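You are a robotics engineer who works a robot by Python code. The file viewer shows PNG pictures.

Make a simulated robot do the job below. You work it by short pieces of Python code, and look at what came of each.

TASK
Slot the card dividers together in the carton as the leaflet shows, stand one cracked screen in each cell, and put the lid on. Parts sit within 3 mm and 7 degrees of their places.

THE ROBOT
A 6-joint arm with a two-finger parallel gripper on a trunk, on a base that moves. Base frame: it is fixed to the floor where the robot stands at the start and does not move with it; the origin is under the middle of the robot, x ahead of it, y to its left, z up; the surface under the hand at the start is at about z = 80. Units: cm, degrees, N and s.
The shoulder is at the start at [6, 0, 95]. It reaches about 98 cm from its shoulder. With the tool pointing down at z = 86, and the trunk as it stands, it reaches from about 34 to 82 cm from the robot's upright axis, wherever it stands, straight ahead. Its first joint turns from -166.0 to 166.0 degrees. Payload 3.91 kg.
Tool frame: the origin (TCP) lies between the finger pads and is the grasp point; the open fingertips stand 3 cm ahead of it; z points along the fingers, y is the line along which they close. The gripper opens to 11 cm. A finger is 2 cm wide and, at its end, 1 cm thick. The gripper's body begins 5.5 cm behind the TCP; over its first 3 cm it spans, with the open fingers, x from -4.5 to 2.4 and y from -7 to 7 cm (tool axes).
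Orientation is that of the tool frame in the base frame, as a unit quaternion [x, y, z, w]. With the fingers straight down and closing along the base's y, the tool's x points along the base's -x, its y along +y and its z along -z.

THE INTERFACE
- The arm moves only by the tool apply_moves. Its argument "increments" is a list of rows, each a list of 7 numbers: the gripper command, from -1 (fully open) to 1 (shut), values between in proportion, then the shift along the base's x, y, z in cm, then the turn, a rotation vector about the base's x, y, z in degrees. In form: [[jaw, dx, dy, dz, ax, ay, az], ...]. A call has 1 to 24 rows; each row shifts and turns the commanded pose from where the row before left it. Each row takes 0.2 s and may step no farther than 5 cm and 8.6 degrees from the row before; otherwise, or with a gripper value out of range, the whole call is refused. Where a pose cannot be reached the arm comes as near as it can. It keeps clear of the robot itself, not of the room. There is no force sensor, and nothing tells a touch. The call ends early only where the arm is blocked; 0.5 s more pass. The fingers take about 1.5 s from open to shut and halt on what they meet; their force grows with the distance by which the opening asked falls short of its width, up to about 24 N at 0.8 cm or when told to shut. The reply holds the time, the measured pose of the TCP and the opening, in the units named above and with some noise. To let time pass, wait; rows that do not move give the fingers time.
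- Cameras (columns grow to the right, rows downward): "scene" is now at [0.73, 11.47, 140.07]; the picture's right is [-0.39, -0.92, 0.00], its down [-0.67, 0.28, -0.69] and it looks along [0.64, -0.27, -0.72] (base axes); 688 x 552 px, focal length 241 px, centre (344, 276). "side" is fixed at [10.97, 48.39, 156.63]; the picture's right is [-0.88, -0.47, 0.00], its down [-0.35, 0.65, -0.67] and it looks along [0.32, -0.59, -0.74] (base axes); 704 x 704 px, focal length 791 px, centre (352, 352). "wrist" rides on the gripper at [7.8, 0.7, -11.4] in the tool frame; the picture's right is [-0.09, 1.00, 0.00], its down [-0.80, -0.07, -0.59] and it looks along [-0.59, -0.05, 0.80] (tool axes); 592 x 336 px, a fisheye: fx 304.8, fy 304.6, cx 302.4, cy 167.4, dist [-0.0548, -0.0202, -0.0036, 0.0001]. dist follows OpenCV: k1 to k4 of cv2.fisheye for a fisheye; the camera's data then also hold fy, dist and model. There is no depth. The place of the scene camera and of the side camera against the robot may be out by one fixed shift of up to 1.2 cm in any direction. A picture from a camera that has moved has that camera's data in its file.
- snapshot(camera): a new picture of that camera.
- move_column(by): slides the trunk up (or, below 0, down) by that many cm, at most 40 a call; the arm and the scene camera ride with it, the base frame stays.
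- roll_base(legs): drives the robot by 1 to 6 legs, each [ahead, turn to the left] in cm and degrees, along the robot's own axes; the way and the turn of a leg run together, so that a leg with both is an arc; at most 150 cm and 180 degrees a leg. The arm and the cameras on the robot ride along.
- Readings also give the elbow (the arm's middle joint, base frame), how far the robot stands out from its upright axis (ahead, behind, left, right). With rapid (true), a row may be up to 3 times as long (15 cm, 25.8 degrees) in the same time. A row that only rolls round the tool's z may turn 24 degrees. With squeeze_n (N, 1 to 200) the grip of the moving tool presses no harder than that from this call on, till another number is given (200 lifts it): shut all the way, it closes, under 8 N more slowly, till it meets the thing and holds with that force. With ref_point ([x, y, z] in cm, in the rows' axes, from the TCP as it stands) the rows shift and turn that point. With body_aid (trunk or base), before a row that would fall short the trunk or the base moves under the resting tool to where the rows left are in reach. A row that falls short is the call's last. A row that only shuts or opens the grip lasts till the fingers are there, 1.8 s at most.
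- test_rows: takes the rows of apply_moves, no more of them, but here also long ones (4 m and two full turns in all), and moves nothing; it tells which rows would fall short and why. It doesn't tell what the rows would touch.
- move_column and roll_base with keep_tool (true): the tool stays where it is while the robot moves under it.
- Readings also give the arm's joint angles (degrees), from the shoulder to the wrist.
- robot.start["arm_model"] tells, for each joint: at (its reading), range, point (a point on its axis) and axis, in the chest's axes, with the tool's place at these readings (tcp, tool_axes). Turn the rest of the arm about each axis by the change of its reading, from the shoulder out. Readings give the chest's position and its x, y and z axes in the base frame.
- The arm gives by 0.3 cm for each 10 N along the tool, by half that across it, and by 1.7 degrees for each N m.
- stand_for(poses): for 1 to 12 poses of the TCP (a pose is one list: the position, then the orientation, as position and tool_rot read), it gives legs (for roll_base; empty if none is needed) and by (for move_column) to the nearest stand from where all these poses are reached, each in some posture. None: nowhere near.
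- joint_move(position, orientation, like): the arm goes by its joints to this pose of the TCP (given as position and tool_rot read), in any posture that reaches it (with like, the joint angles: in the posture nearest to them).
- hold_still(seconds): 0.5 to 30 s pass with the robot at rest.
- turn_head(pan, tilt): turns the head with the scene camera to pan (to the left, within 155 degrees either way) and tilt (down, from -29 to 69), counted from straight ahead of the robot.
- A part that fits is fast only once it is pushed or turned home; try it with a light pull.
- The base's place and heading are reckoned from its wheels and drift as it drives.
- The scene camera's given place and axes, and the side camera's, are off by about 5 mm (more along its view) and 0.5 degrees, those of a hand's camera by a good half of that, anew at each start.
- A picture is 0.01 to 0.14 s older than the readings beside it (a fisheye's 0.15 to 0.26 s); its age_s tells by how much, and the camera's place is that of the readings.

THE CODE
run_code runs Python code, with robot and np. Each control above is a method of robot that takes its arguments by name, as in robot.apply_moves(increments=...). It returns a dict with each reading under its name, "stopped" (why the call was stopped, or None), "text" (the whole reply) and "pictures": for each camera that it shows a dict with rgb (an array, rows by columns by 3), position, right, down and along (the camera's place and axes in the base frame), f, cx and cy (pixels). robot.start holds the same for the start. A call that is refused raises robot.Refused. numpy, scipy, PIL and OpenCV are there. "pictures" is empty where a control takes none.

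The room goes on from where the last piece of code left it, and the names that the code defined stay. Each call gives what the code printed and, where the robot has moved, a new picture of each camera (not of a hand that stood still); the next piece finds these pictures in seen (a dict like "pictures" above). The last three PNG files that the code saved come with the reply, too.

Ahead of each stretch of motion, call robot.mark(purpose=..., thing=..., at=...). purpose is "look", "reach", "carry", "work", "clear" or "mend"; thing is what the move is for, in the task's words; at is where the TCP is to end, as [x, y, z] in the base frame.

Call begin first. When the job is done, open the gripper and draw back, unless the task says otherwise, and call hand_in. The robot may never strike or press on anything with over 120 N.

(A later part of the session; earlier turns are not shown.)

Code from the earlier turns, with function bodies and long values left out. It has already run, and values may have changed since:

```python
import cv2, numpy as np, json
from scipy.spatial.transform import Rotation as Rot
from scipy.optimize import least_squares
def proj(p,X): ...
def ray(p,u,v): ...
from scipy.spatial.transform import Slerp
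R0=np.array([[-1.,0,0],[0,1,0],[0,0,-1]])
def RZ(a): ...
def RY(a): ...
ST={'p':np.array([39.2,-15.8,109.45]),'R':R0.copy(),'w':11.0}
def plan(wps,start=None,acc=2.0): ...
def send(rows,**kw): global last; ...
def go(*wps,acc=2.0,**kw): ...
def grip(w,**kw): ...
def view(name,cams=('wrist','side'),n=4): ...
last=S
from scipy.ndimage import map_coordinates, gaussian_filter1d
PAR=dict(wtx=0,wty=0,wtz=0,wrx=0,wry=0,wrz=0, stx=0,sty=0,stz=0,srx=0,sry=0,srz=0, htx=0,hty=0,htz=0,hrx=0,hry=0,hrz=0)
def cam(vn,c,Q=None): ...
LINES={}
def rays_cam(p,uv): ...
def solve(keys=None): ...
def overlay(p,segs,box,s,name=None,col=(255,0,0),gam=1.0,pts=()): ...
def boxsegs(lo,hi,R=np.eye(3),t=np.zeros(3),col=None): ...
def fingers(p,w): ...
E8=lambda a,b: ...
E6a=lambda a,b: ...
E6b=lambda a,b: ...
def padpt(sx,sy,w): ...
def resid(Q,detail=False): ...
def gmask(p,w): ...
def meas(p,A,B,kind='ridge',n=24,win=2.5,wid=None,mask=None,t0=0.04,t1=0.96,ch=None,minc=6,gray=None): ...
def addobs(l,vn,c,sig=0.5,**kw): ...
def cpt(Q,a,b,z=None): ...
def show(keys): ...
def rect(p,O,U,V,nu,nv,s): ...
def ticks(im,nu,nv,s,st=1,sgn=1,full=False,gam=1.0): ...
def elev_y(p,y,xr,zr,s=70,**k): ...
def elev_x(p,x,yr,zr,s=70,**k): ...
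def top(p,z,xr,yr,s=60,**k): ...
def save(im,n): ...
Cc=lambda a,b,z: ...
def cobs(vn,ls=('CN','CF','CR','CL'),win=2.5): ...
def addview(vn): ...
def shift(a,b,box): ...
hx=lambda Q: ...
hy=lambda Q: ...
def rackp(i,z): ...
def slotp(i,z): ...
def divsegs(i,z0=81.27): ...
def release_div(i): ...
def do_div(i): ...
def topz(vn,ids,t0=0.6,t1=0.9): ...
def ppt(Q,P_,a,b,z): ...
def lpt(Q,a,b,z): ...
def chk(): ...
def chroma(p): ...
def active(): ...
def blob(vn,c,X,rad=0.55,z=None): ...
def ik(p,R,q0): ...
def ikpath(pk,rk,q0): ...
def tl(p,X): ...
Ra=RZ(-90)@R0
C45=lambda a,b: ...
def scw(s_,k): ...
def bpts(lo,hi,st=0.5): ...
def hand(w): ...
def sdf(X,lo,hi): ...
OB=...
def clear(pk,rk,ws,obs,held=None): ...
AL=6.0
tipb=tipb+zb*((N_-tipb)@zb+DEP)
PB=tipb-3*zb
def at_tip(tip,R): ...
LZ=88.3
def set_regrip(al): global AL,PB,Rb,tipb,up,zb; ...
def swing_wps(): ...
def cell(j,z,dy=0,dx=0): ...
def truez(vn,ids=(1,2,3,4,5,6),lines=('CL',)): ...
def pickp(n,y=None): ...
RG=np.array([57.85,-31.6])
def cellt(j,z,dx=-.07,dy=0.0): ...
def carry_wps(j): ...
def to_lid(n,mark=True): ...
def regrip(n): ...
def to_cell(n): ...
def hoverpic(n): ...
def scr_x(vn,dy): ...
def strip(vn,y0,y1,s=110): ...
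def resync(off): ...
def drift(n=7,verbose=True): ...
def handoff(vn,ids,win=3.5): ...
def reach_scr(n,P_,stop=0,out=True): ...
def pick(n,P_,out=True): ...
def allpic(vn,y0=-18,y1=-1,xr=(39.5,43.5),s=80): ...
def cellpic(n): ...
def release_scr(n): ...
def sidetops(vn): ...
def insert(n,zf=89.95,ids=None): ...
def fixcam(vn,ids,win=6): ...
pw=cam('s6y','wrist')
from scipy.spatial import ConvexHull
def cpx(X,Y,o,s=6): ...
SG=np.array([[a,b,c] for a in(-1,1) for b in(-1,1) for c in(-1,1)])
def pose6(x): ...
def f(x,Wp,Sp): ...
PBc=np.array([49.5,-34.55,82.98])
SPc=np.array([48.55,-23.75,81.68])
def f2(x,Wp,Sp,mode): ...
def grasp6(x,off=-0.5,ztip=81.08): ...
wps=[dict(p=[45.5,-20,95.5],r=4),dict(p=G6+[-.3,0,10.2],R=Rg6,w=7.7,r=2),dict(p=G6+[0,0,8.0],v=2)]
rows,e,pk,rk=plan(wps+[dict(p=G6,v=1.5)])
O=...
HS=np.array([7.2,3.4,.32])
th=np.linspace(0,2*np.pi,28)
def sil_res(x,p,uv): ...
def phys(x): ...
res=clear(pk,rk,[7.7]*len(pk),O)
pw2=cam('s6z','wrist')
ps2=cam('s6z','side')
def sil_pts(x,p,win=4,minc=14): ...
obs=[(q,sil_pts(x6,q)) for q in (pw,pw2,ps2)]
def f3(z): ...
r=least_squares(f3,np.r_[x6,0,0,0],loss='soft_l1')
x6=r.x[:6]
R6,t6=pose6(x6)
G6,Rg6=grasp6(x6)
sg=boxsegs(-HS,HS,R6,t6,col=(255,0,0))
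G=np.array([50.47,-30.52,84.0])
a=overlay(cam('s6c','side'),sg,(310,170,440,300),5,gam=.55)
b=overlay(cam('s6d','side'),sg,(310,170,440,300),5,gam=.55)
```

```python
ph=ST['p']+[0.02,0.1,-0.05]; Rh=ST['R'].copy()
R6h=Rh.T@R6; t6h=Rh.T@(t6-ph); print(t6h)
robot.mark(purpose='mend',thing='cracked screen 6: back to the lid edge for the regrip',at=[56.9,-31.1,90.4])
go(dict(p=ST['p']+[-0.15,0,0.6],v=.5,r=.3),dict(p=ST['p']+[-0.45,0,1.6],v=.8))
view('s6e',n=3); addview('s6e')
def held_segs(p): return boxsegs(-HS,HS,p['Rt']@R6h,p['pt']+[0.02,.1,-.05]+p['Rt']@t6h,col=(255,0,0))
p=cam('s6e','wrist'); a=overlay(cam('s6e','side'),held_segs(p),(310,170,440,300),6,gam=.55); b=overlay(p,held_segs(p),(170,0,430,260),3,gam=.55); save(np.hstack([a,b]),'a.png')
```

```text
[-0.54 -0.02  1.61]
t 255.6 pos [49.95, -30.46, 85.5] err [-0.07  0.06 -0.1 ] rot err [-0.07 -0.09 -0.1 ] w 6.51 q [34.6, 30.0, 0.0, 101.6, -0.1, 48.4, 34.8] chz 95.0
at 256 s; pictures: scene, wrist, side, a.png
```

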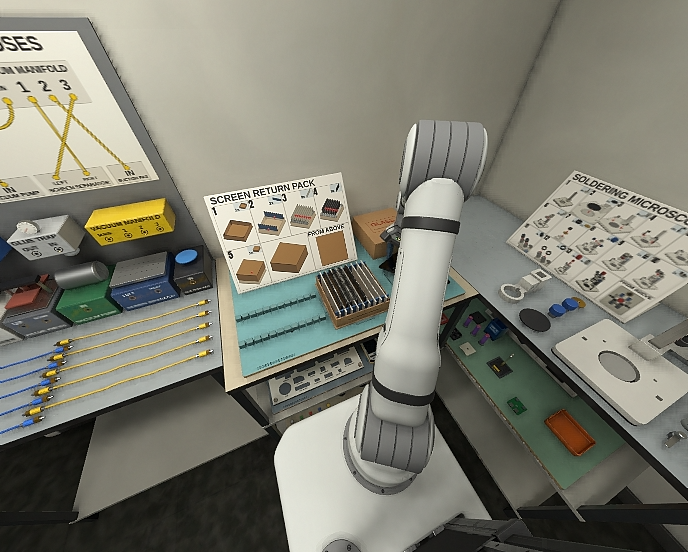

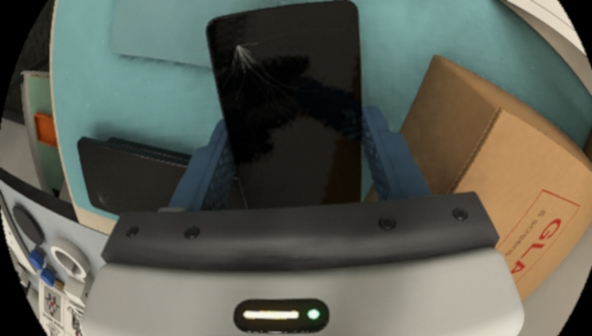

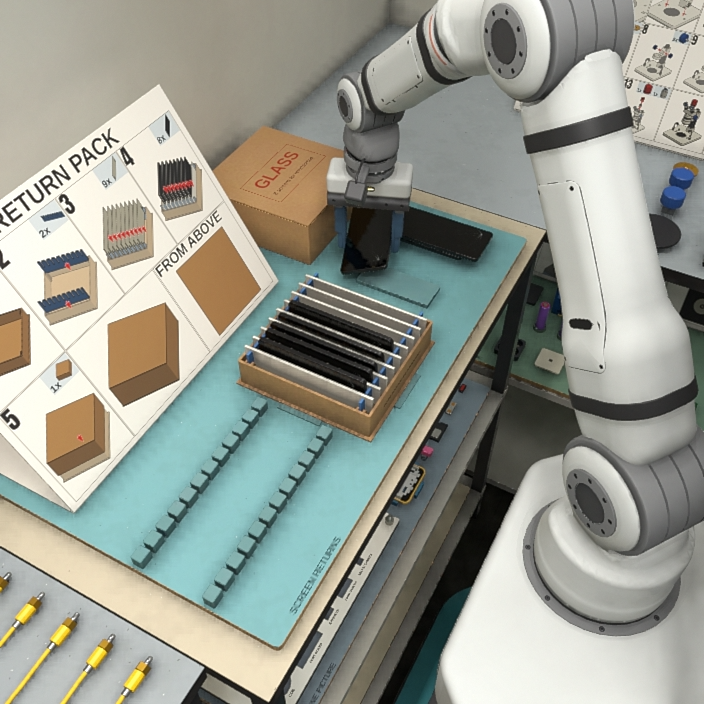

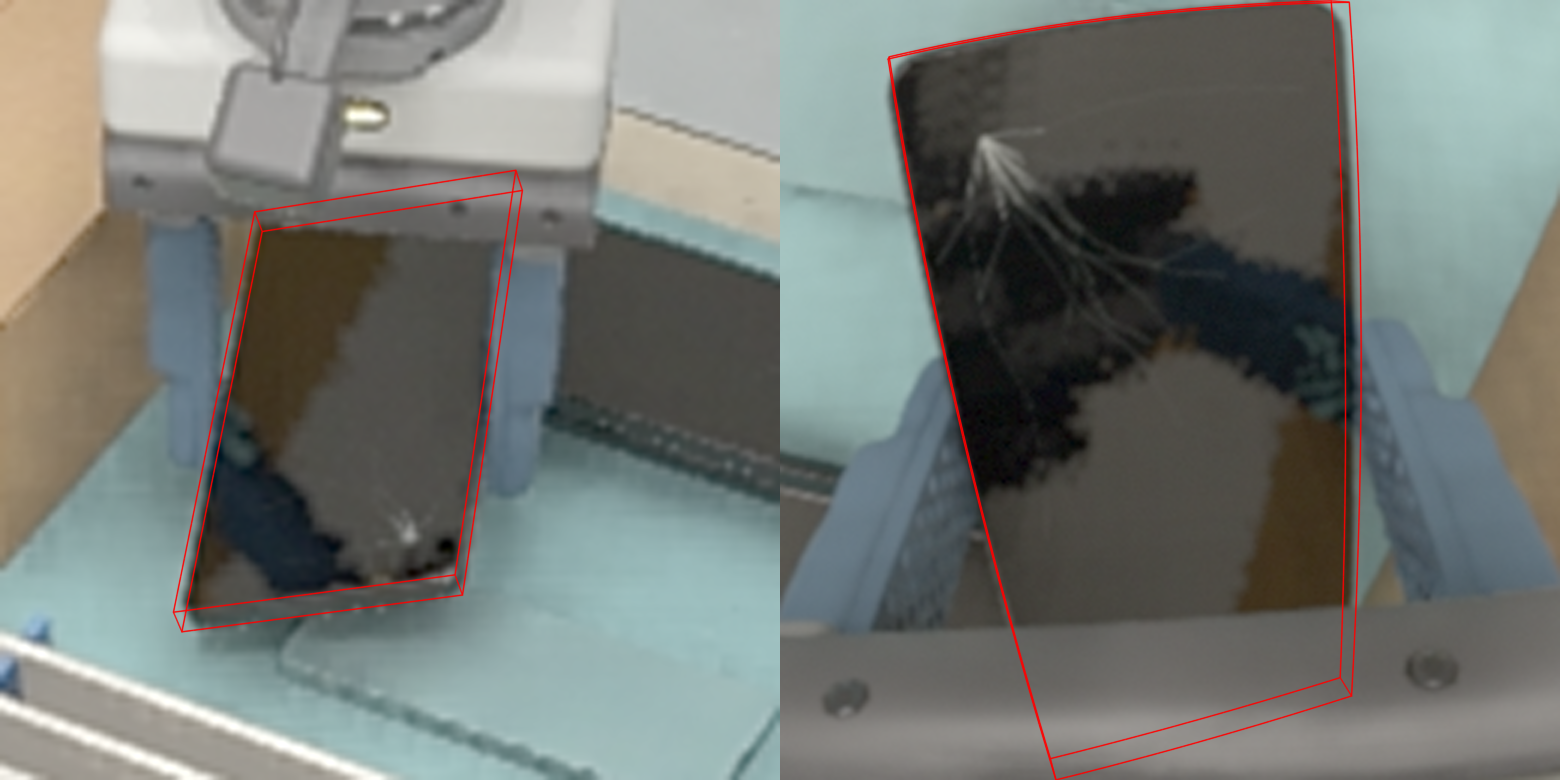

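```python
def hand_for(t,R=RZ(-90)):
    Rh=R@R6h.T; return np.array(t)-Rh@t6h-[0.0,0.1,0.0],Rh
Pl,Rl=hand_for([RG[0],RG[1],LZ+0.32+0.05]); print(Pl,Rl[:,2])
Rmid=Slerp([0,1],Rot.from_matrix([ST['R'],Rl]))(0.6).as_matrix()
wps=[dict(p=[50.0,-30.7,92.8],R=Rmid,v=2.2,r=2.0),dict(p=Pl+[0,0,2.2],R=Rl,v=2.5,r=1.2),dict(p=Pl+[0,0,.6],v=1.0,r=.1),dict(p=Pl,v=.5)]
rows,e,pk,rk=plan(wps,acc=1.5); held=bpts(-HS,HS,.4)@R6h.T+t6h
print(len(rows),clear(pk[:-3],rk[:-3],[6.5]*len(pk),O,held)); print(clear(pk,rk,[6.5]*len(pk),O))
res=clear(pk[:-3],rk[:-3],[6.5]*len(pk),O,held); assert min(v[0] for v in res.values())>0.2
print(robot.test_rows(increments=rows)['text'][:200])
send(rows); assert 6.3<last['width']<6.9
view('s6g',n=3); addview('s6g')
p=cam('s6g','wrist'); a=overlay(cam('s6g','side'),held_segs(p),(260,120,390,250),6,gam=.55); b=overlay(p,held_segs(p),(170,0,430,260),3,gam=.55); save(np.hstack([a,b]),'a.png')
```

```text
[ 57.4  -31.22  90.23] [ 0.29  0.04 -0.96]
10 {('fing', 'lid'): (1.29, 1), ('fing', 'pileB'): (1.46, 0), ('held', 'lid'): (0.32, 0), ('held', 'pileB'): (0.73, 0), ('held', 'spacerA'): (1.27, 0)}
{('fing', 'lid'): (0.0, 10), ('fing', 'pileB'): (1.46, 0)}
every row is in reach
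t 258.1 pos [57.25, -31.18, 90.63] err [-0.15  0.04  0.4 ] rot err [-0.18 -0.51 -0.14] w 3.3 q [35.1, 29.2, 0.0, 95.4, 17.0, 43.5, 43.5] chz 95.03  
Traceback (most recent call last):
  File "code89", line 10, in <module>
    send(rows); assert 6.3<last['width']<6.9
                       ^^^^^^^^^^^^^^^^^^^^^
AssertionError
at 258 s; pictures: scene, wrist, side
```

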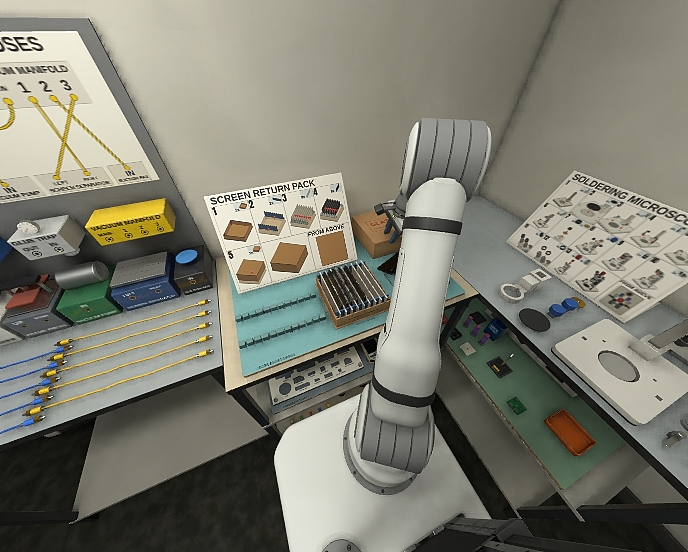

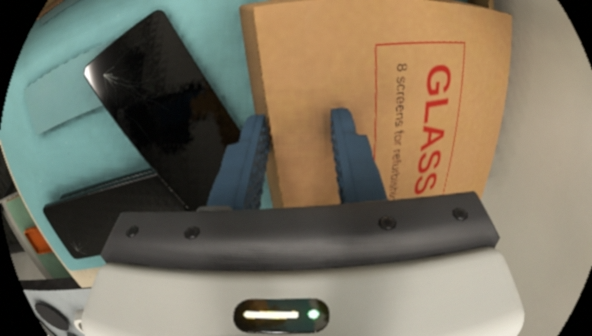

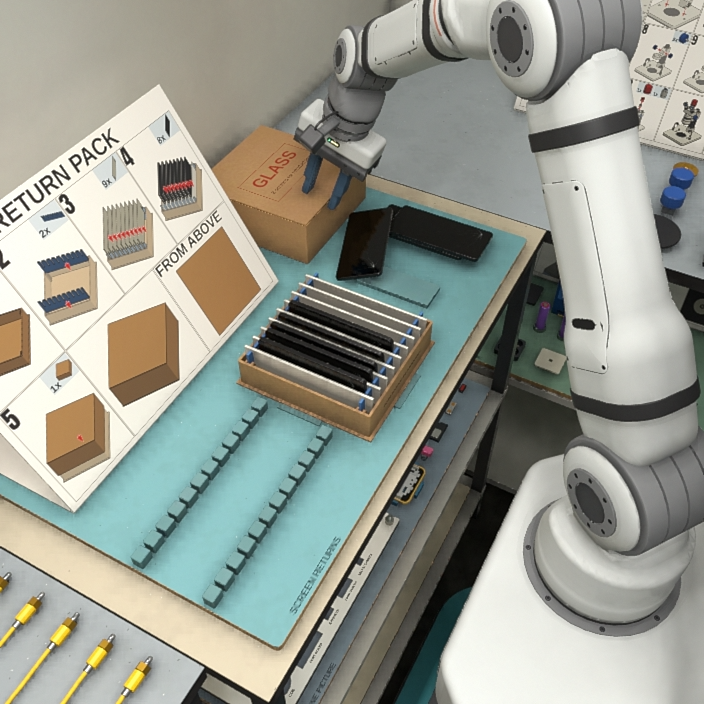

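```python
view('s6f',n=4); addview('s6f')
a=cam('s6d','wrist')['f32']; b=cam('s6e','wrist')['f32']; c=cam('s6c','wrist')['f32']
def edge_u(im,v,u0,u1):
    g=im[v-2:v+3,u0:u1,1].mean(0); gr=np.abs(gaussian_filter1d(g,.7,order=1)); i=np.argmax(gr[1:-1])+1
    return round(u0+i+0.5*(gr[i-1]-gr[i+1])/(gr[i-1]-2*gr[i]+gr[i+1]),2)
def edge_v(im,u,v0,v1): return edge_u(im.transpose(1,0,2),u,v0,v1)
for nm,im in (('open',c),('grip',a),('lift',b)):
    print(nm,[edge_u(im,v,200,230) for v in (40,60,90)],[edge_u(im,v,350,372) for v in (30,60,90)],[edge_v(im,u,0,25) for u in (235,260,290)])
pw3=cam('s6f','wrist'); ps3=cam('s6f','side')
PAR['s6f_tz']=0.4; PAR['s6f_tx']=-0.12; PAR['s6f_ty']=.05; PAR['s6f_ry']=-.5; pw3=cam('s6f','wrist')
x6o=x6.copy(); xx=x6.copy()
for it in range(3):
    obs=[(q,sil_pts(xx,q,win=6 if it<2 else 3)) for q in (pw3,ps3)]; print([len(o[1]) for o in obs])
    def f3(x):
        a,b,c,d=phys(x)
        return np.r_[np.concatenate([sil_res(x,q,uv)+.45 for i,(q,uv) in enumerate(obs)]),(min(a,b)+.2)*10]
    r=least_squares(f3,xx,loss='soft_l1'); xx=r.x
print(xx,phys(xx)); R_,t_=pose6(xx)
sg=boxsegs(-HS,HS,R_,t_,col=(255,0,0))+boxsegs(*OB['lid'],col=(0,0,255))
overlay(pw3,sg,(20,0,420,270),3,'a.png',gam=.55); overlay(ps3,sg,(200,110,500,320),4,'b.png',gam=.55)
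```

```text
open [np.float64(209.39), np.float64(213.0), np.float64(219.08)] [np.float64(360.93), np.float64(361.88), np.float64(362.28)] [np.float64(12.75), np.float64(8.4), np.float64(4.15)]
grip [np.float64(206.82), np.float64(210.47), np.float64(216.83)] [np.float64(358.9), np.float64(360.26), np.float64(360.92)] [np.float64(12.64), np.float64(8.05), np.float64(3.87)]
lift [np.float64(206.85), np.float64(210.47), np.float64(216.82)] [np.float64(358.75), np.float64(360.25), np.float64(360.83)] [np.float64(12.71), np.float64(8.14), np.float64(3.93)]
[33, 47]
[34, 47]
[34, 47]
[ 50.77 -30.81  82.41 -69.67  -1.94 -16.98] (np.float64(-0.12682879658420632), np.float64(0.35964238715315844), array([ 3.08, -2.51,  0.04]), array([-7.42,  0.5 , -0.03]))
at 260 s; pictures: a.png, b.png
```

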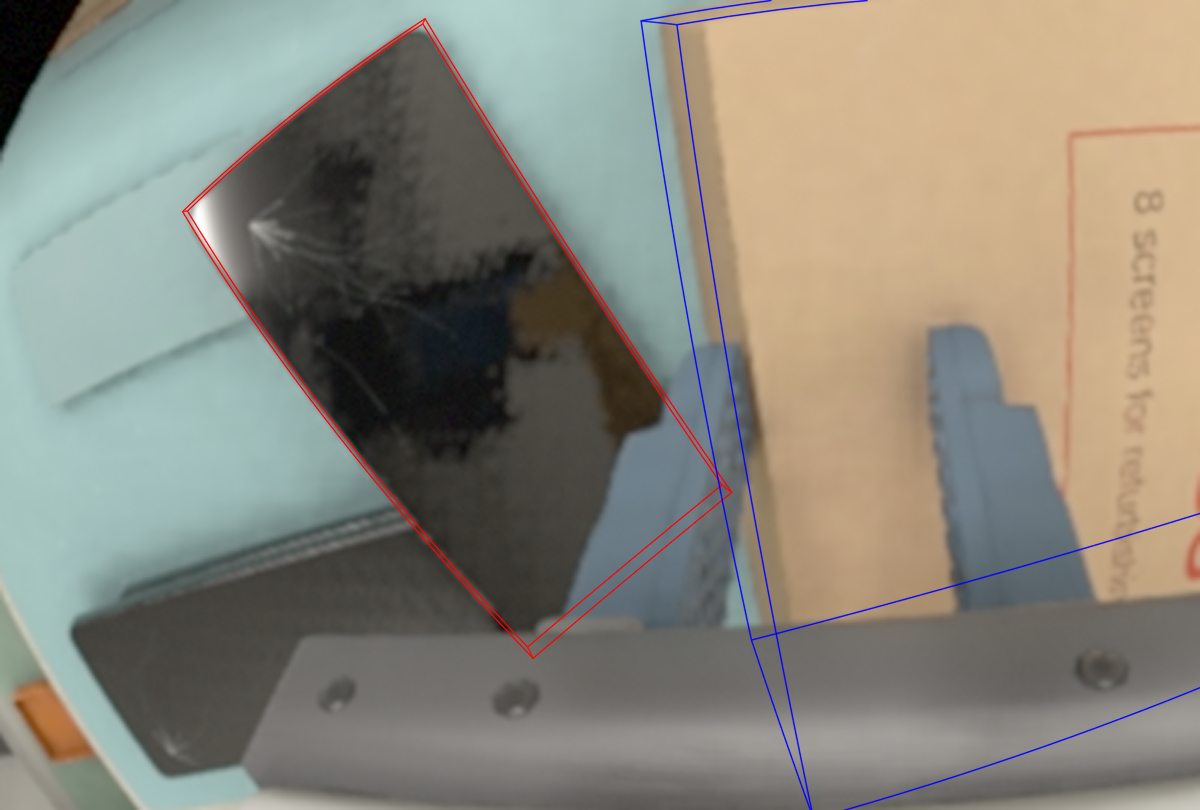

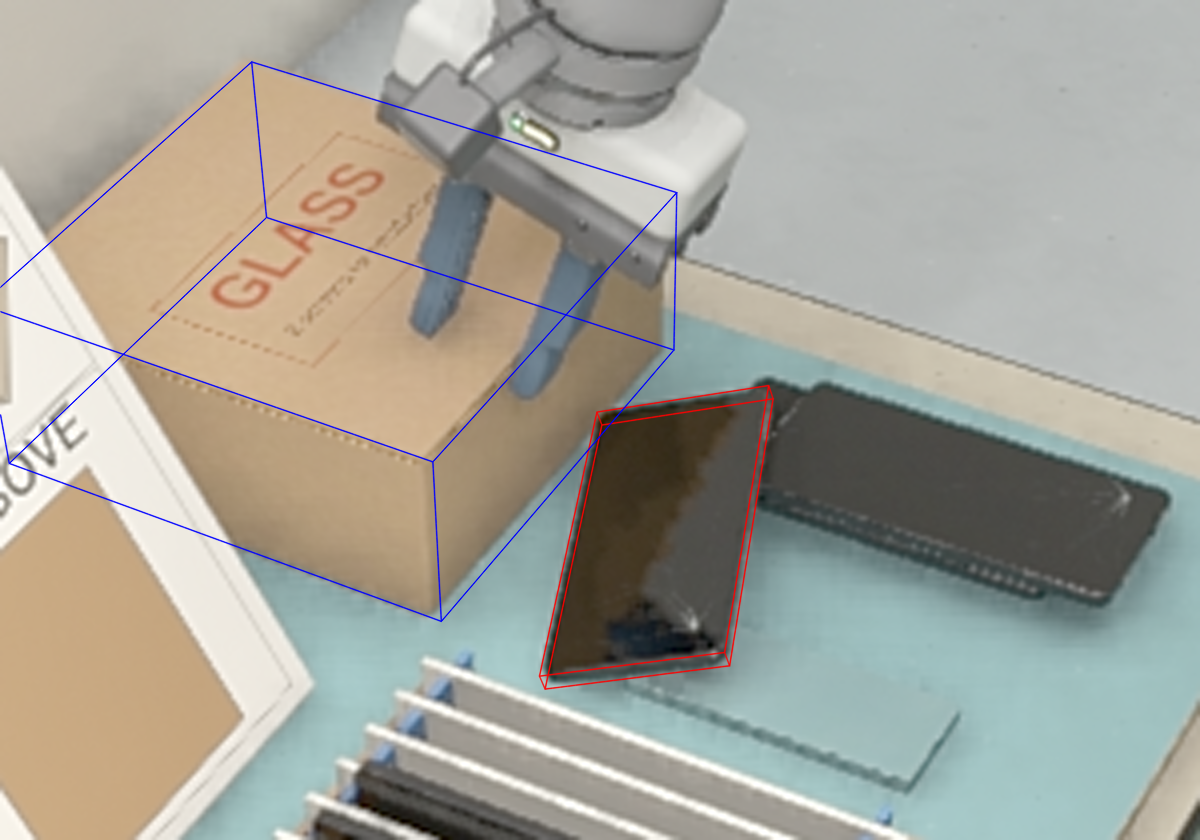

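```python
x6=xx.copy(); R6,t6=pose6(x6); G6,Rg6=grasp6(x6); print(G6)
G=np.array([G6[0]-.02,G6[1]-.08,83.88])
robot.mark(purpose='mend',thing='cracked screen 6: slide it level for a deeper grip',at=G.tolist())
p0=ST['p'].copy()
wps=[dict(p=p0+[-.8,0,1.6],w=7.7,v=1.2,r=.8),dict(p=G+[0.6,0,8.3],R=Rg6,r=1.0,v=3),dict(p=G+[0,0,6.0],v=2,r=.5),dict(p=G+[0,0,1.3],v=2,r=.1),dict(p=G,v=.7)]
rows,e,pk,rk=plan(wps); O['lid']=([56.6,-42.4,81],[75.6,-24.25,88.27])
print(clear(pk[2:],rk[2:],[7.7]*len(pk),O))
send(rows)
view('s6c',n=3); addview('s6c')
sg=boxsegs(-HS,HS,R6,t6,col=(255,0,0))
a=overlay(cam('s6c','side'),sg,(310,170,440,300),6,gam=.55); b=overlay(cam('s6c','wrist'),sg,(170,0,430,260),3,gam=.55); save(np.hstack([a,b]),'a.png')
```

```text
[ 50.59 -30.35  84.08]
{('fing', 'lid'): (0.58, 7), ('fing', 'pileB'): (1.37, 10), ('house', 'lid'): (1.11, 10)}
t 263.2 pos [50.58, -30.24, 84.0] err [0.01 0.19 0.12] rot err [-0.2  -0.28  0.04] w 7.69 q [34.2, 31.7, 0.0, 101.4, 0.1, 46.6, 35.4] chz 94.95
at 263 s; pictures: scene, wrist, side, a.png
```

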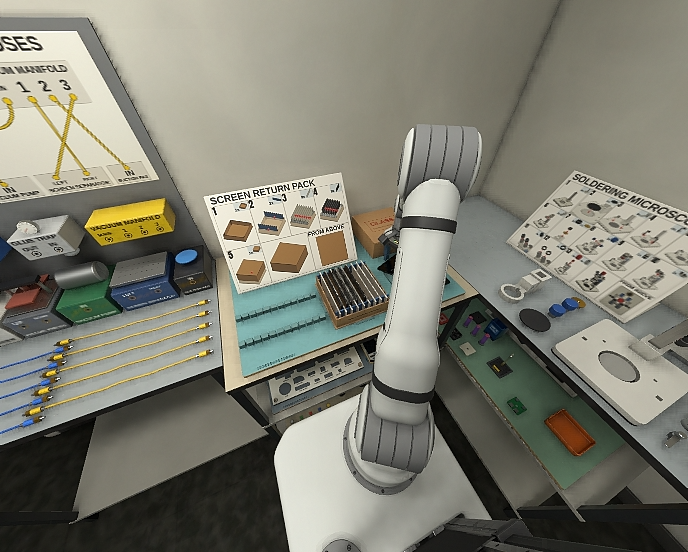

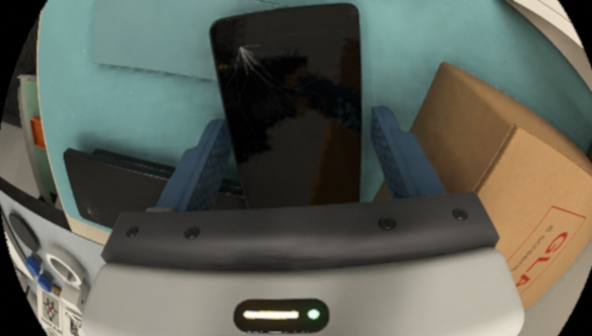

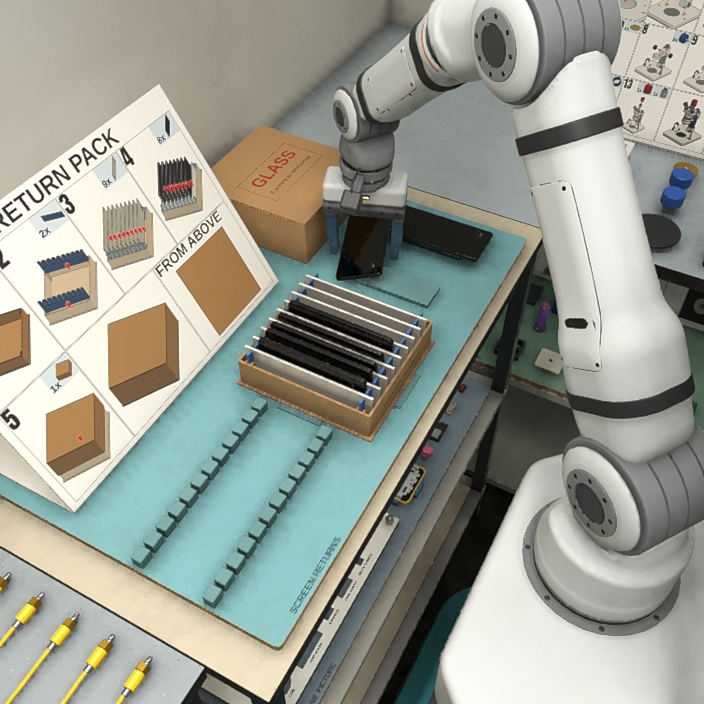

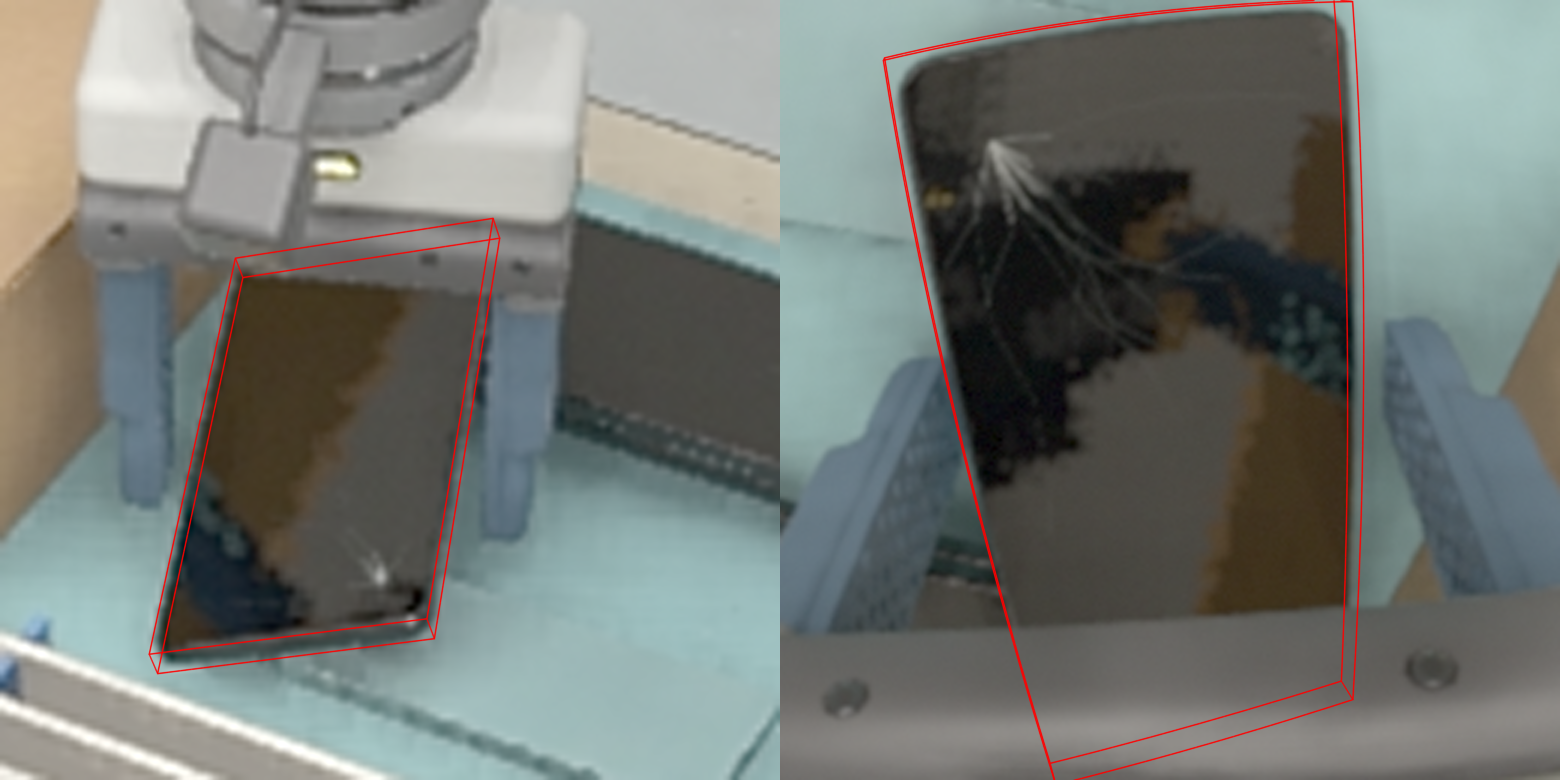

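```python
grip(0,squeeze_n=14); assert 6.3<last['width']<6.8
p0=ST['p'].copy()
robot.mark(purpose='mend',thing='cracked screen 6: slide it level for a deeper grip',at=(p0+[-4.5,-.4,1.65]).tolist())
go(dict(p=p0+[-.4,0,0.7],v=.5,r=.4),dict(p=p0+[-3,-.3,1.6],v=.7,r=.6),dict(p=p0+[-4.5,-.4,1.65],v=.7),acc=0.4)
view('s6e',n=3); addview('s6e')
a=overlay(cam('s6e','side'),[],(330,170,460,300),6,gam=.55); b=overlay(cam('s6e','wrist'),[],(170,0,430,260),3,gam=.55); save(np.hstack([a,b]),'a.png')
```

```text
t 264.2 pos [50.59, -30.26, 83.98] err [0.02 0.17 0.1 ] rot err [-0.16 -0.03  0.04] w 6.54 q [34.1, 31.8, 0.0, 101.3, -0.2, 46.8, 35.6] chz 94.95  
t 266.5 pos [46.26, -30.51, 85.53] err [0.19 0.32 0.  ] rot err [-0.16 -0.03  0.04] w 6.54 q [37.3, 26.5, 0.0, 107.7, -0.2, 45.6, 32.4] chz 94.94
at 266 s; pictures: scene, wrist, side, a.png
```

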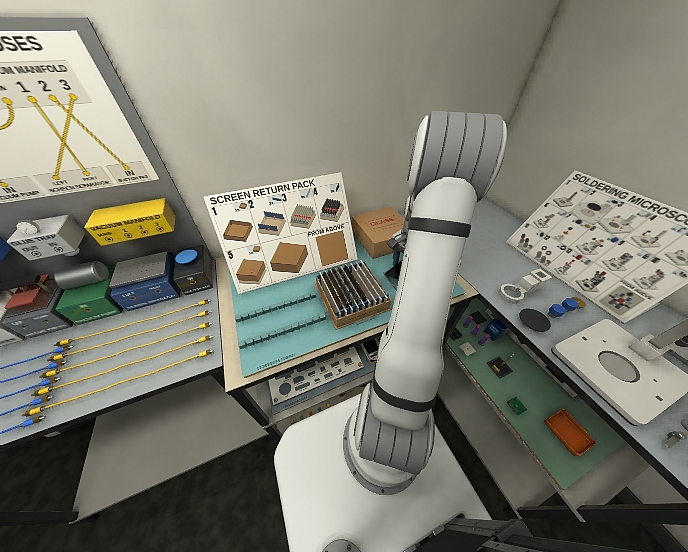

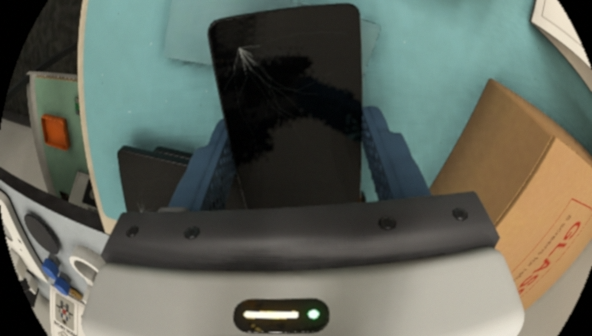

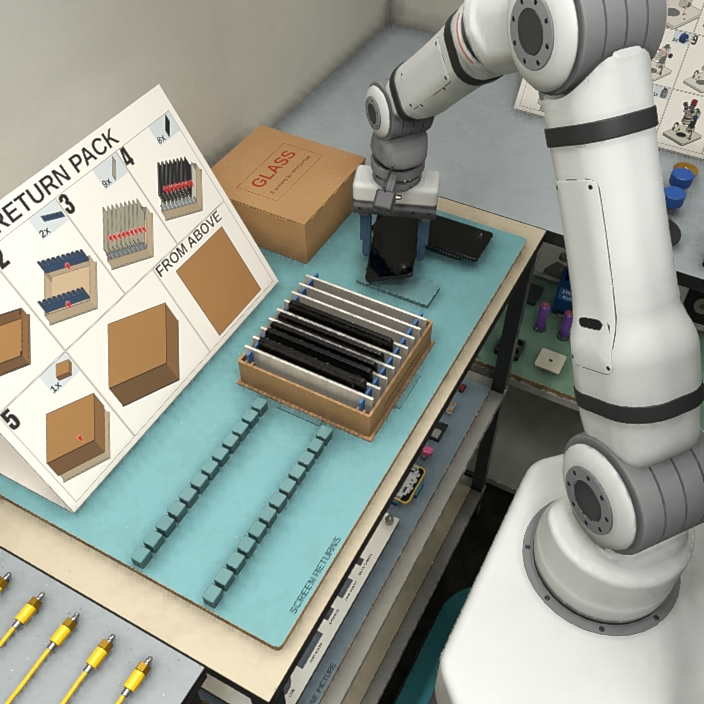

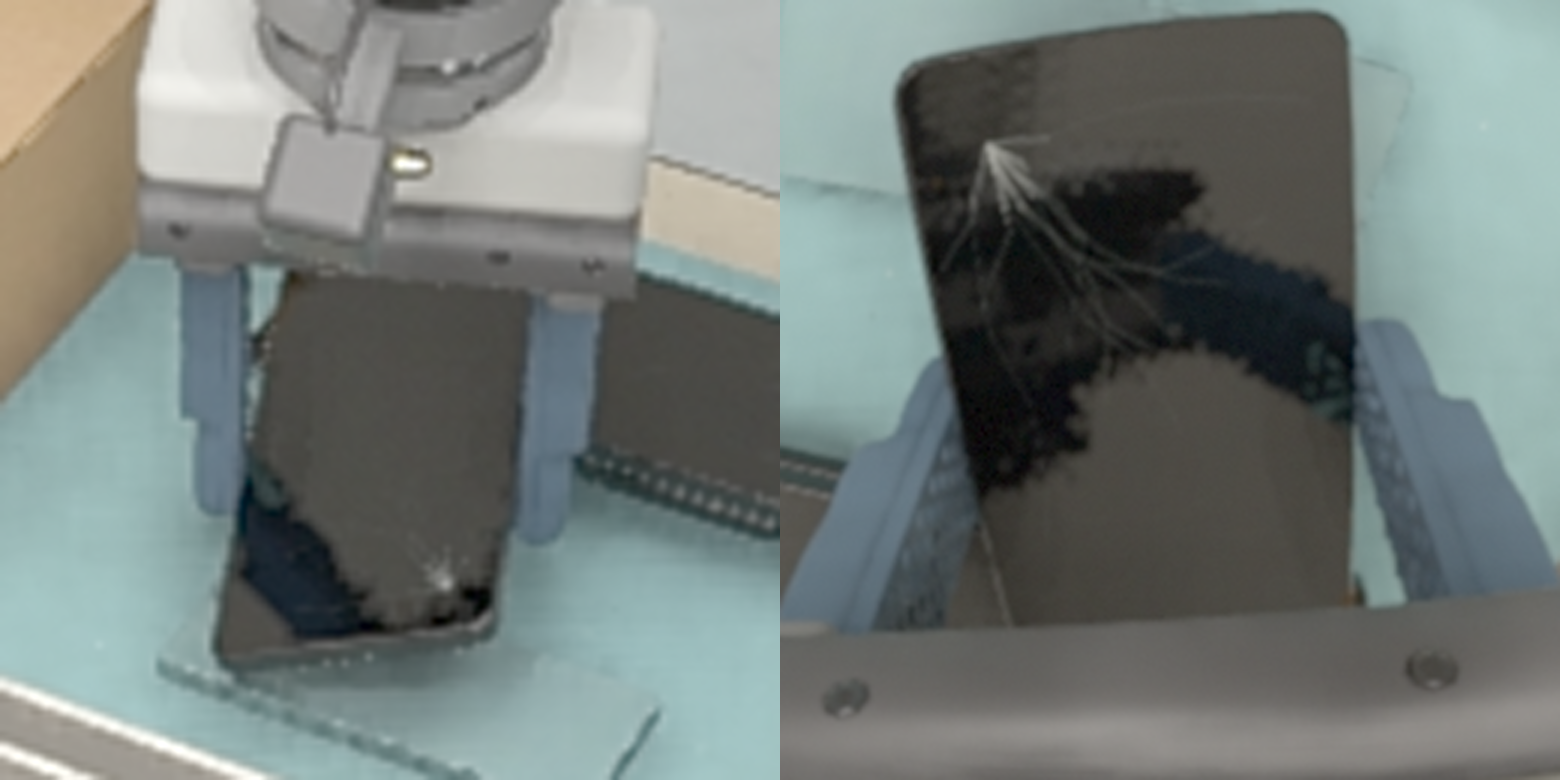

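```python
go(dict(p=ST['p']+[0,0,-.35],v=.3),acc=.4)
grip(7.7)
view('s6l',n=3); addview('s6l')
pw4=cam('s6l','wrist'); ps4=cam('s6l','side')
xx=np.array([46.35,-31.0,82.92,-69.5,-6.4,-2.4])
R_,t_=pose6(xx); sg=boxsegs(-HS,HS,R_,t_,col=(255,0,0))
a=overlay(ps4,sg,(330,170,460,300),6,gam=.55); b=overlay(pw4,sg,(170,0,430,260),3,gam=.55); save(np.hstack([a,b]),'a.png')
```

```text
t 267.0 pos [46.13, -30.72, 85.13] err [ 0.06  0.11 -0.05] rot err [-0.16 -0.03  0.04] w 6.54 q [37.3, 26.8, 0.0, 107.8, -0.2, 45.1, 32.5] chz 94.95  
t 267.8 pos [46.11, -30.7, 85.13] err [ 0.04  0.13 -0.05] rot err [ 0.15 -0.38  0.04] w 7.73 q [37.5, 26.9, 0.0, 107.8, 0.4, 45.1, 31.8] chz 94.94
at 268 s; pictures: scene, wrist, side, a.png
```

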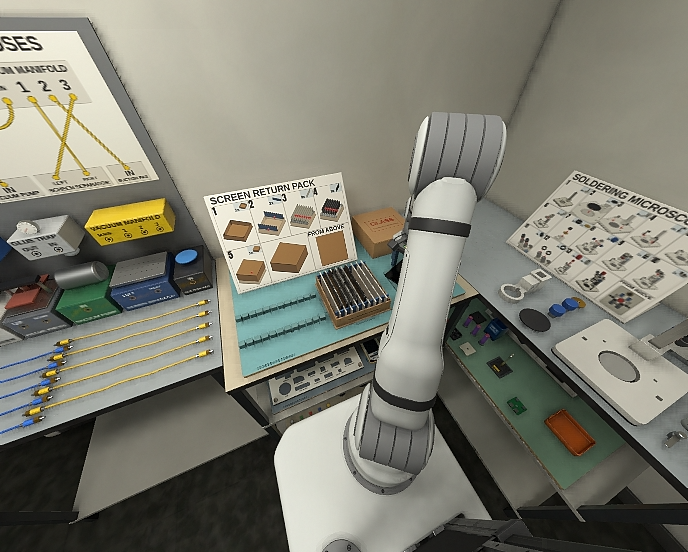

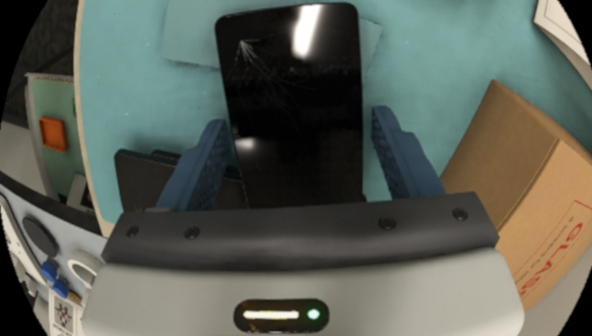

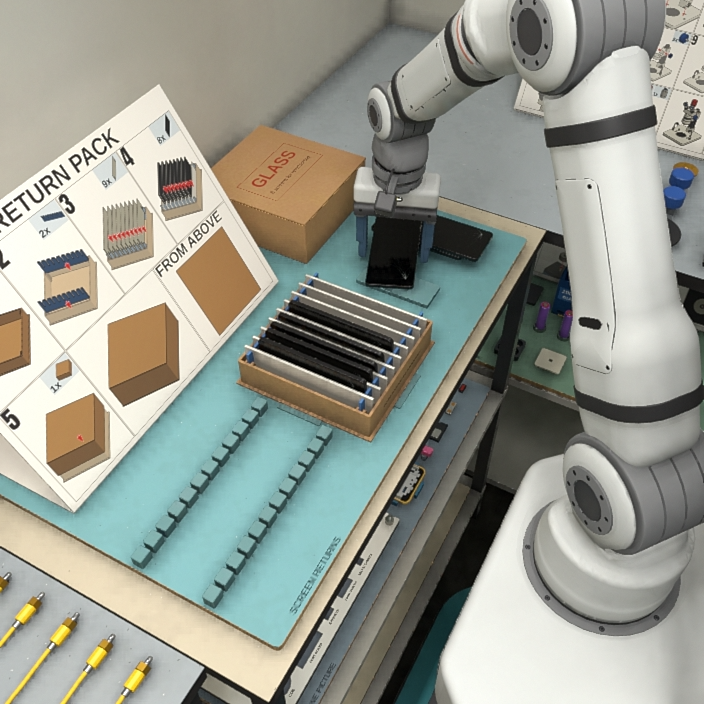

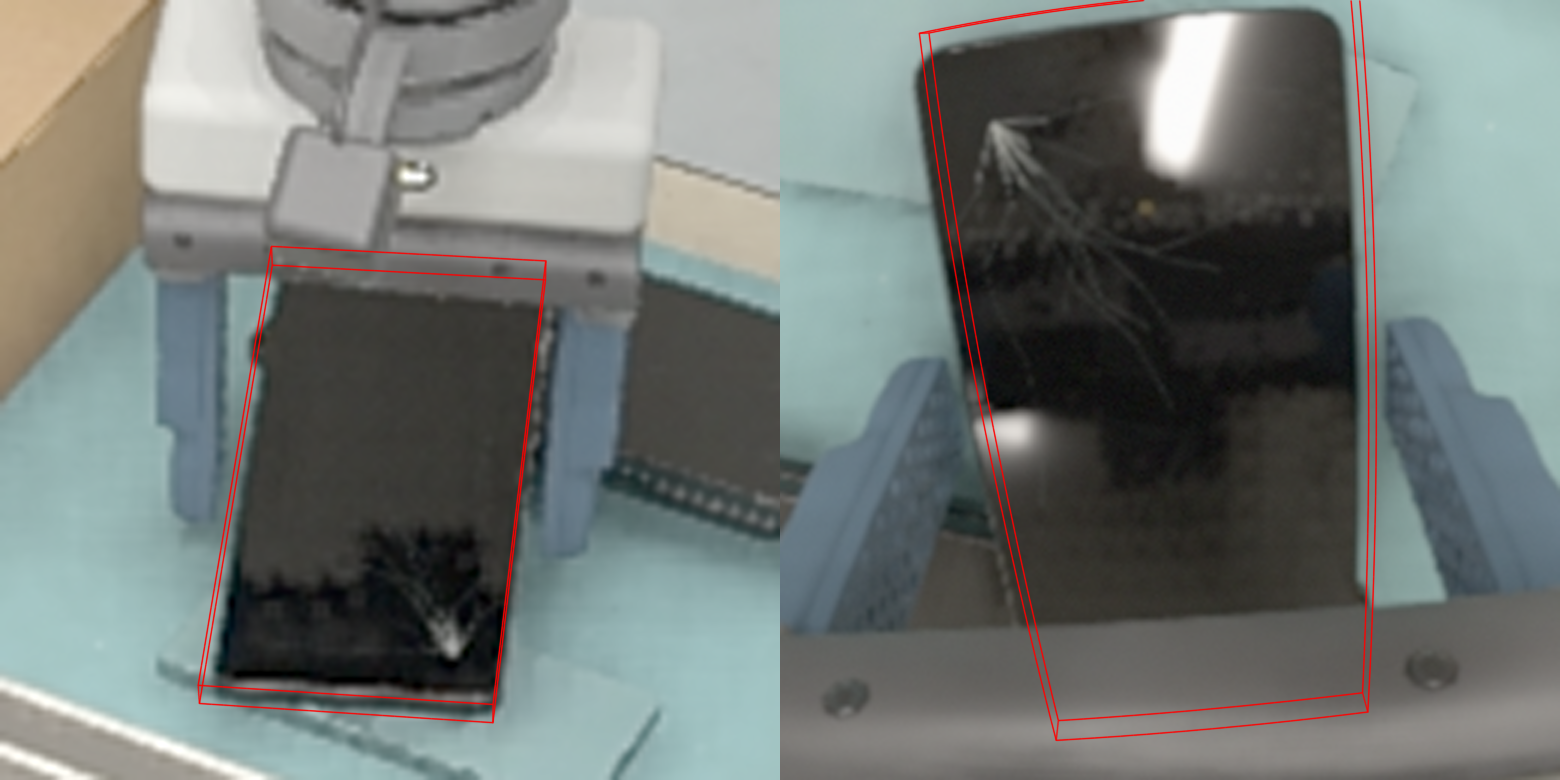

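```python
PAR['s6l_tx']=0.05; PAR['s6l_ty']=.13; PAR['s6l_tz']=-.03; pw4=cam('s6l','wrist')
xx=np.array([46.25,-31.2,82.92,-69.5,-6.4,-2.4])
mkw=gmask(pw4,7.7)
for it in range(3):
    obs=[(pw4,[q for q in sil_pts(xx,pw4,win=6 if it<2 else 3) if q[1]<110 or (q[0]>340 and q[1]<190)]),(ps4,[q for q in sil_pts(xx,ps4,win=4 if it<2 else 2.5) if q[1]>250])]
    def f3(x):
        R,t=pose6(x); pl=lambda P:(R.T@(np.array(P)-t))[2]+.32
        return np.r_[np.concatenate([sil_res(x,q,uv)+.5 for q,uv in obs]),5*pl([44.5,-34.6,82.98]),5*pl([49.3,-34.6,82.98]),3*pl([45.8,-23.9,81.7])]
    r=least_squares(f3,xx,loss='soft_l1'); xx=r.x
print([len(o[1]) for o in obs],xx,np.round(r.fun,1)); x6=xx; R6,t6=pose6(xx)
print({k:round(float(v),3) for k,v in PAR.items() if k[0] in 'lL'})
sg=[LINES[k](PAR) for k in ['LtN','LtF','LtL','LtR','LbN','LbL','LvNL','LvNR']]
overlay(ps4,sg,(200,110,380,275),7,'a.png',gam=.8)
```

```text
[21, 22] [ 46.22 -31.24  82.87 -69.71  -6.65  -0.47] [-0.3 -0.3 -0.1 -0.1  0.1  0.1 -0.1  0.3 -0.1 -0.1  0.1  0.  -0.4 -0.2 -0.2  0.   0.   0.3  0.1 -0.1 -0.2 -0.4 -0.1  0.  -0.1  0.2  0.3 -2.9 -0.  -0.1 -0.
  0.1  0.1  0.1  0.3  3.  -0.   0.1 -0.1 -0.1 -0.1  0.1 -0.   0.6 -0.2 -0. ]
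{'leafRx': 58.153, 'leafRy': -18.86, 'leafRz': 81.508, 'leafLx': 58.298, 'leafLy': 23.193, 'leafLz': 81.412, 'lidTLx': 56.215, 'lidTLy': -24.198, 'lidTLz': 88.172, 'lidBLx': 56.294, 'lidBLy': -24.346, 'lidBLz': 81.159, 'lidTRx': 56.711, 'lidTRy': -42.889, 'lidTRz': 87.648, 'Lx': 65.686, 'Ly': -33.321, 'La': 0.285, 'LLx': 18.912, 'LLy': 18.071, 'Lz': 88.204, 'labNLx': 62.28, 'labNLy': -26.891, 'labNLz': 88.342, 'labFLx': 69.217, 'labFLy': -26.953, 'labFLz': 88.195}
at 268 s; pictures: a.png
```

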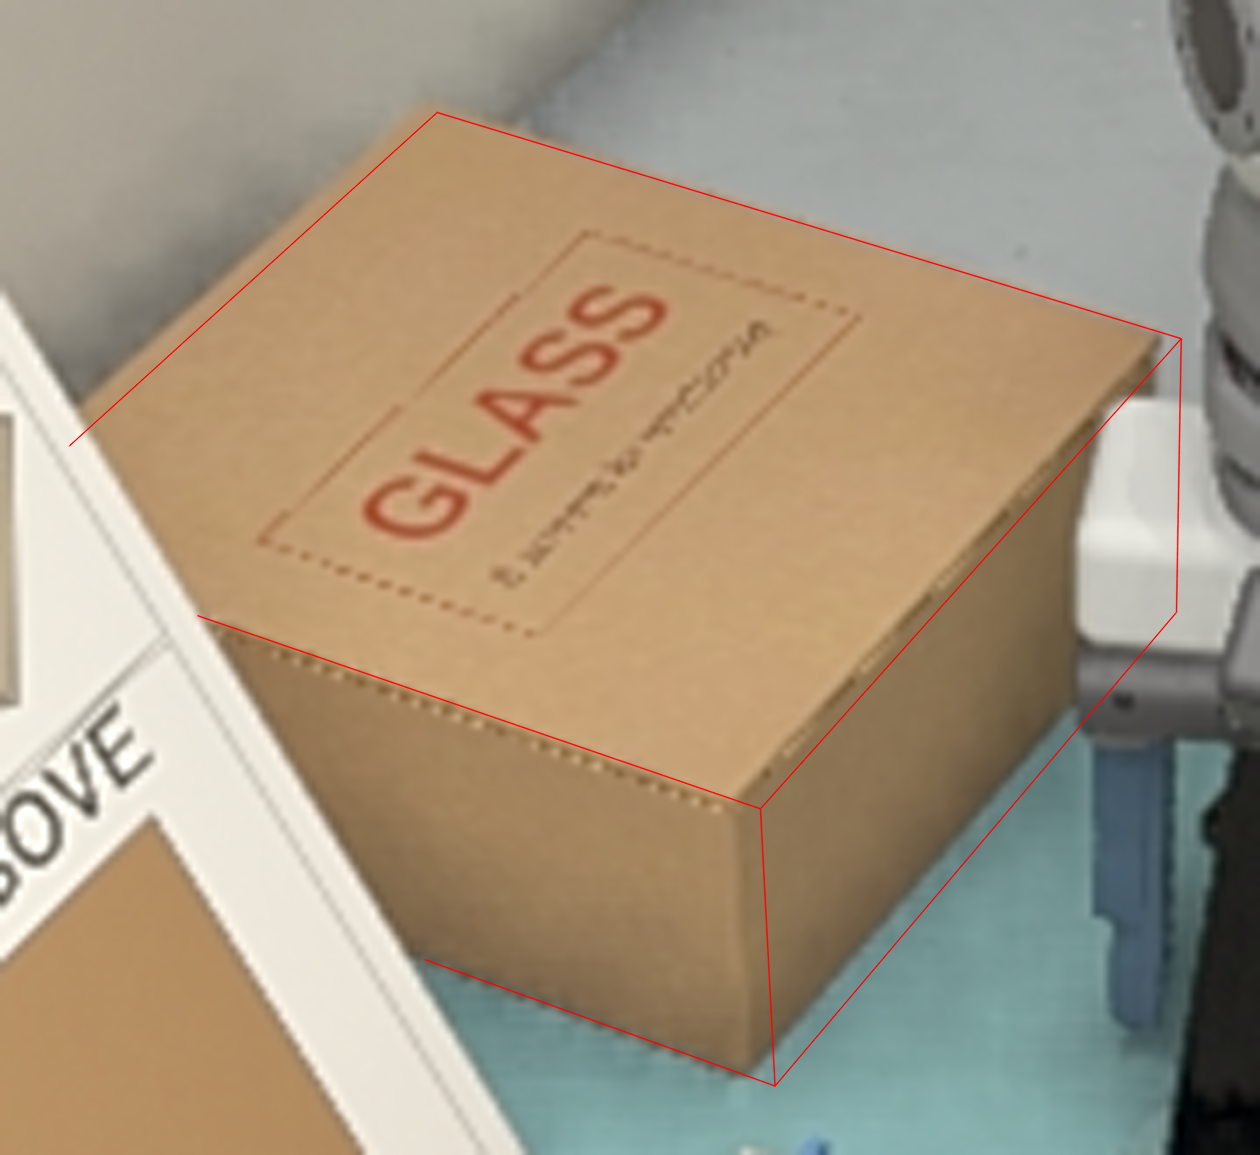

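```python
L0={k:float(PAR[k]) for k in ('Lx','Ly','La')}
from scipy.ndimage import gaussian_filter
def lidgrid(p,x,y,a,z,U):
    X=np.c_[U@RZ(a)[:2,:2].T+[x,y],np.full(len(U),z)]; uv=proj(p,X)
    g=p['f32'][...,0]-p['f32'][...,1]*1.15
    return map_coordinates(gaussian_filter(g,.6),[uv[:,1],uv[:,0]],order=1)
UL=np.array(np.meshgrid(np.arange(-4.6,4.6,.1),np.arange(-7.6,7.6,.1))).reshape(2,-1).T
REFL=lidgrid(cam('s6b','side'),L0['Lx'],L0['Ly'],L0['La'],88.25,UL)
def lidfit(vn,x0,z=88.25,c='side'):
    p=cam(vn,c); z_=lambda v:(v-v.mean())/v.std()
    best=min(((np.mean((z_(lidgrid(p,x0[0]+dx,x0[1]+dy,x0[2],z,UL[::7]))-z_(REFL[::7]))**2),dx,dy) for dx in np.arange(-.6,.61,.2) for dy in np.arange(-.6,.61,.2)))
    r=least_squares(lambda x:z_(lidgrid(p,*x,z,UL))-z_(REFL),[x0[0]+best[1],x0[1]+best[2],x0[2]],x_scale=[.1,.1,1],diff_step=None,jac='3-point')
    return r.x,np.mean(r.fun**2)
print(lidfit('s6x',[65.7,-33.3,.3]), lidfit('s6l',[66.2,-33.3,.3]), lidfit('s6e',[66.2,-33.3,.3]))
```

```text
(array([ 65.72, -33.34,   0.88]), np.float32(0.7682304)) (array([ 66.23, -33.32,   0.18]), np.float32(0.010056924)) (array([ 66.23, -33.32,   0.18]), np.float32(0.009765854))
at 268 s; pictures: none, as the robot has not moved
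```

```python
PAR['Lx'],PAR['Ly'],PAR['La']=66.23,-33.32,0.18
OB['lid']=([56.75,-42.4,81],[75.7,-24.25,88.27]); O['lid']=OB['lid']
RG=(58.3,-31.6); DEP=1.35; set_regrip(6.5); print(PB,tipb)
def swing_wps():
    o=[]; d=RG[0]-57.85
    for th_,tx,tz,w in [(4,57.8,89.5,7.7),(25,56.3,90.0,7.7),(50,54.9,89.8,7.7),(70,54.4,89.55,3.5),(90-AL,54.5,tipb[2]+.14,3.5)]:
        R=RY(-th_)@Ra; o.append(dict(p=at_tip([tx+d,RG[1],tz],R),R=R,w=w,r=5,om=7.5))
    o[-1]['r']=.6; o.append(dict(p=PB,v=1.0))
    return o
Rs=R6@R0; off=np.array([.05,.13,-.04])
Ps=at_tip(t6+R6[:,2]*(0.32-0.82)-R6[:,0]*0.15,Rs)-off; print(Ps,Rs[:,2],ST['p'])
robot.mark(purpose='mend',thing='cracked screen 6: deep grip',at=Ps.tolist())
go(dict(p=Ps,R=Rs,v=.6,om=4))
grip(0,squeeze_n=20); assert 6.5<last['width']<6.9
robot.mark(purpose='carry',thing='cracked screen 6: to the lid edge for a regrip',at=[RG[0],RG[1],91.35])
p0=ST['p'].copy()
wps=[dict(p=p0+[0,0,1.2],v=.7,r=.1),dict(p=[p0[0]+1.5,p0[1],93.6],R=Ra,r=2.0,v=2.2),dict(p=[RG[0],RG[1]-.12,93.5],r=1.2,v=3),dict(p=[RG[0],RG[1]-.12,92.0],v=1.2,r=.1),dict(p=[RG[0],RG[1]-.12,91.33],v=.5)]
go(*wps,acc=0.8); assert 6.5<last['width']<6.9
view('s6g',n=3); addview('s6g')
save(np.hstack([np.array(top(cam(vn,'side'),88.9,(50,64),(-41,-22),36,gam=.6,st=1)) for vn in ('s5g','s6g')]),'a.png')
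```

```text
[ 53.38 -31.6   89.57] [ 56.36 -31.6   89.23]
[ 46.04 -30.95  85.37] [ 0.03 -0.11 -0.99] [ 46.07 -30.83  85.18]
t 268.9 pos [46.16, -30.82, 85.33] err [ 0.12  0.13 -0.04] rot err [ 0.08 -0.16  0.07] w 7.73 q [36.0, 24.8, 0.0, 111.2, -6.1, 38.8, 38.2] chz 94.94  
t 269.8 pos [46.17, -30.83, 85.31] err [ 0.13  0.12 -0.06] rot err [ 0.08 -0.16  0.07] w 6.67 q [36.0, 24.9, 0.0, 111.1, -6.0, 38.8, 38.2] chz 94.95  
t 273.2 pos [58.31, -31.6, 91.41] err [0.01 0.12 0.08] rot err [-0.41 -0.24 -0.  ] w 6.68 q [31.1, 35.6, 0.0, 81.5, -0.1, 62.6, 59.0] chz 94.95
at 273 s; pictures: scene, wrist, side, a.png
```

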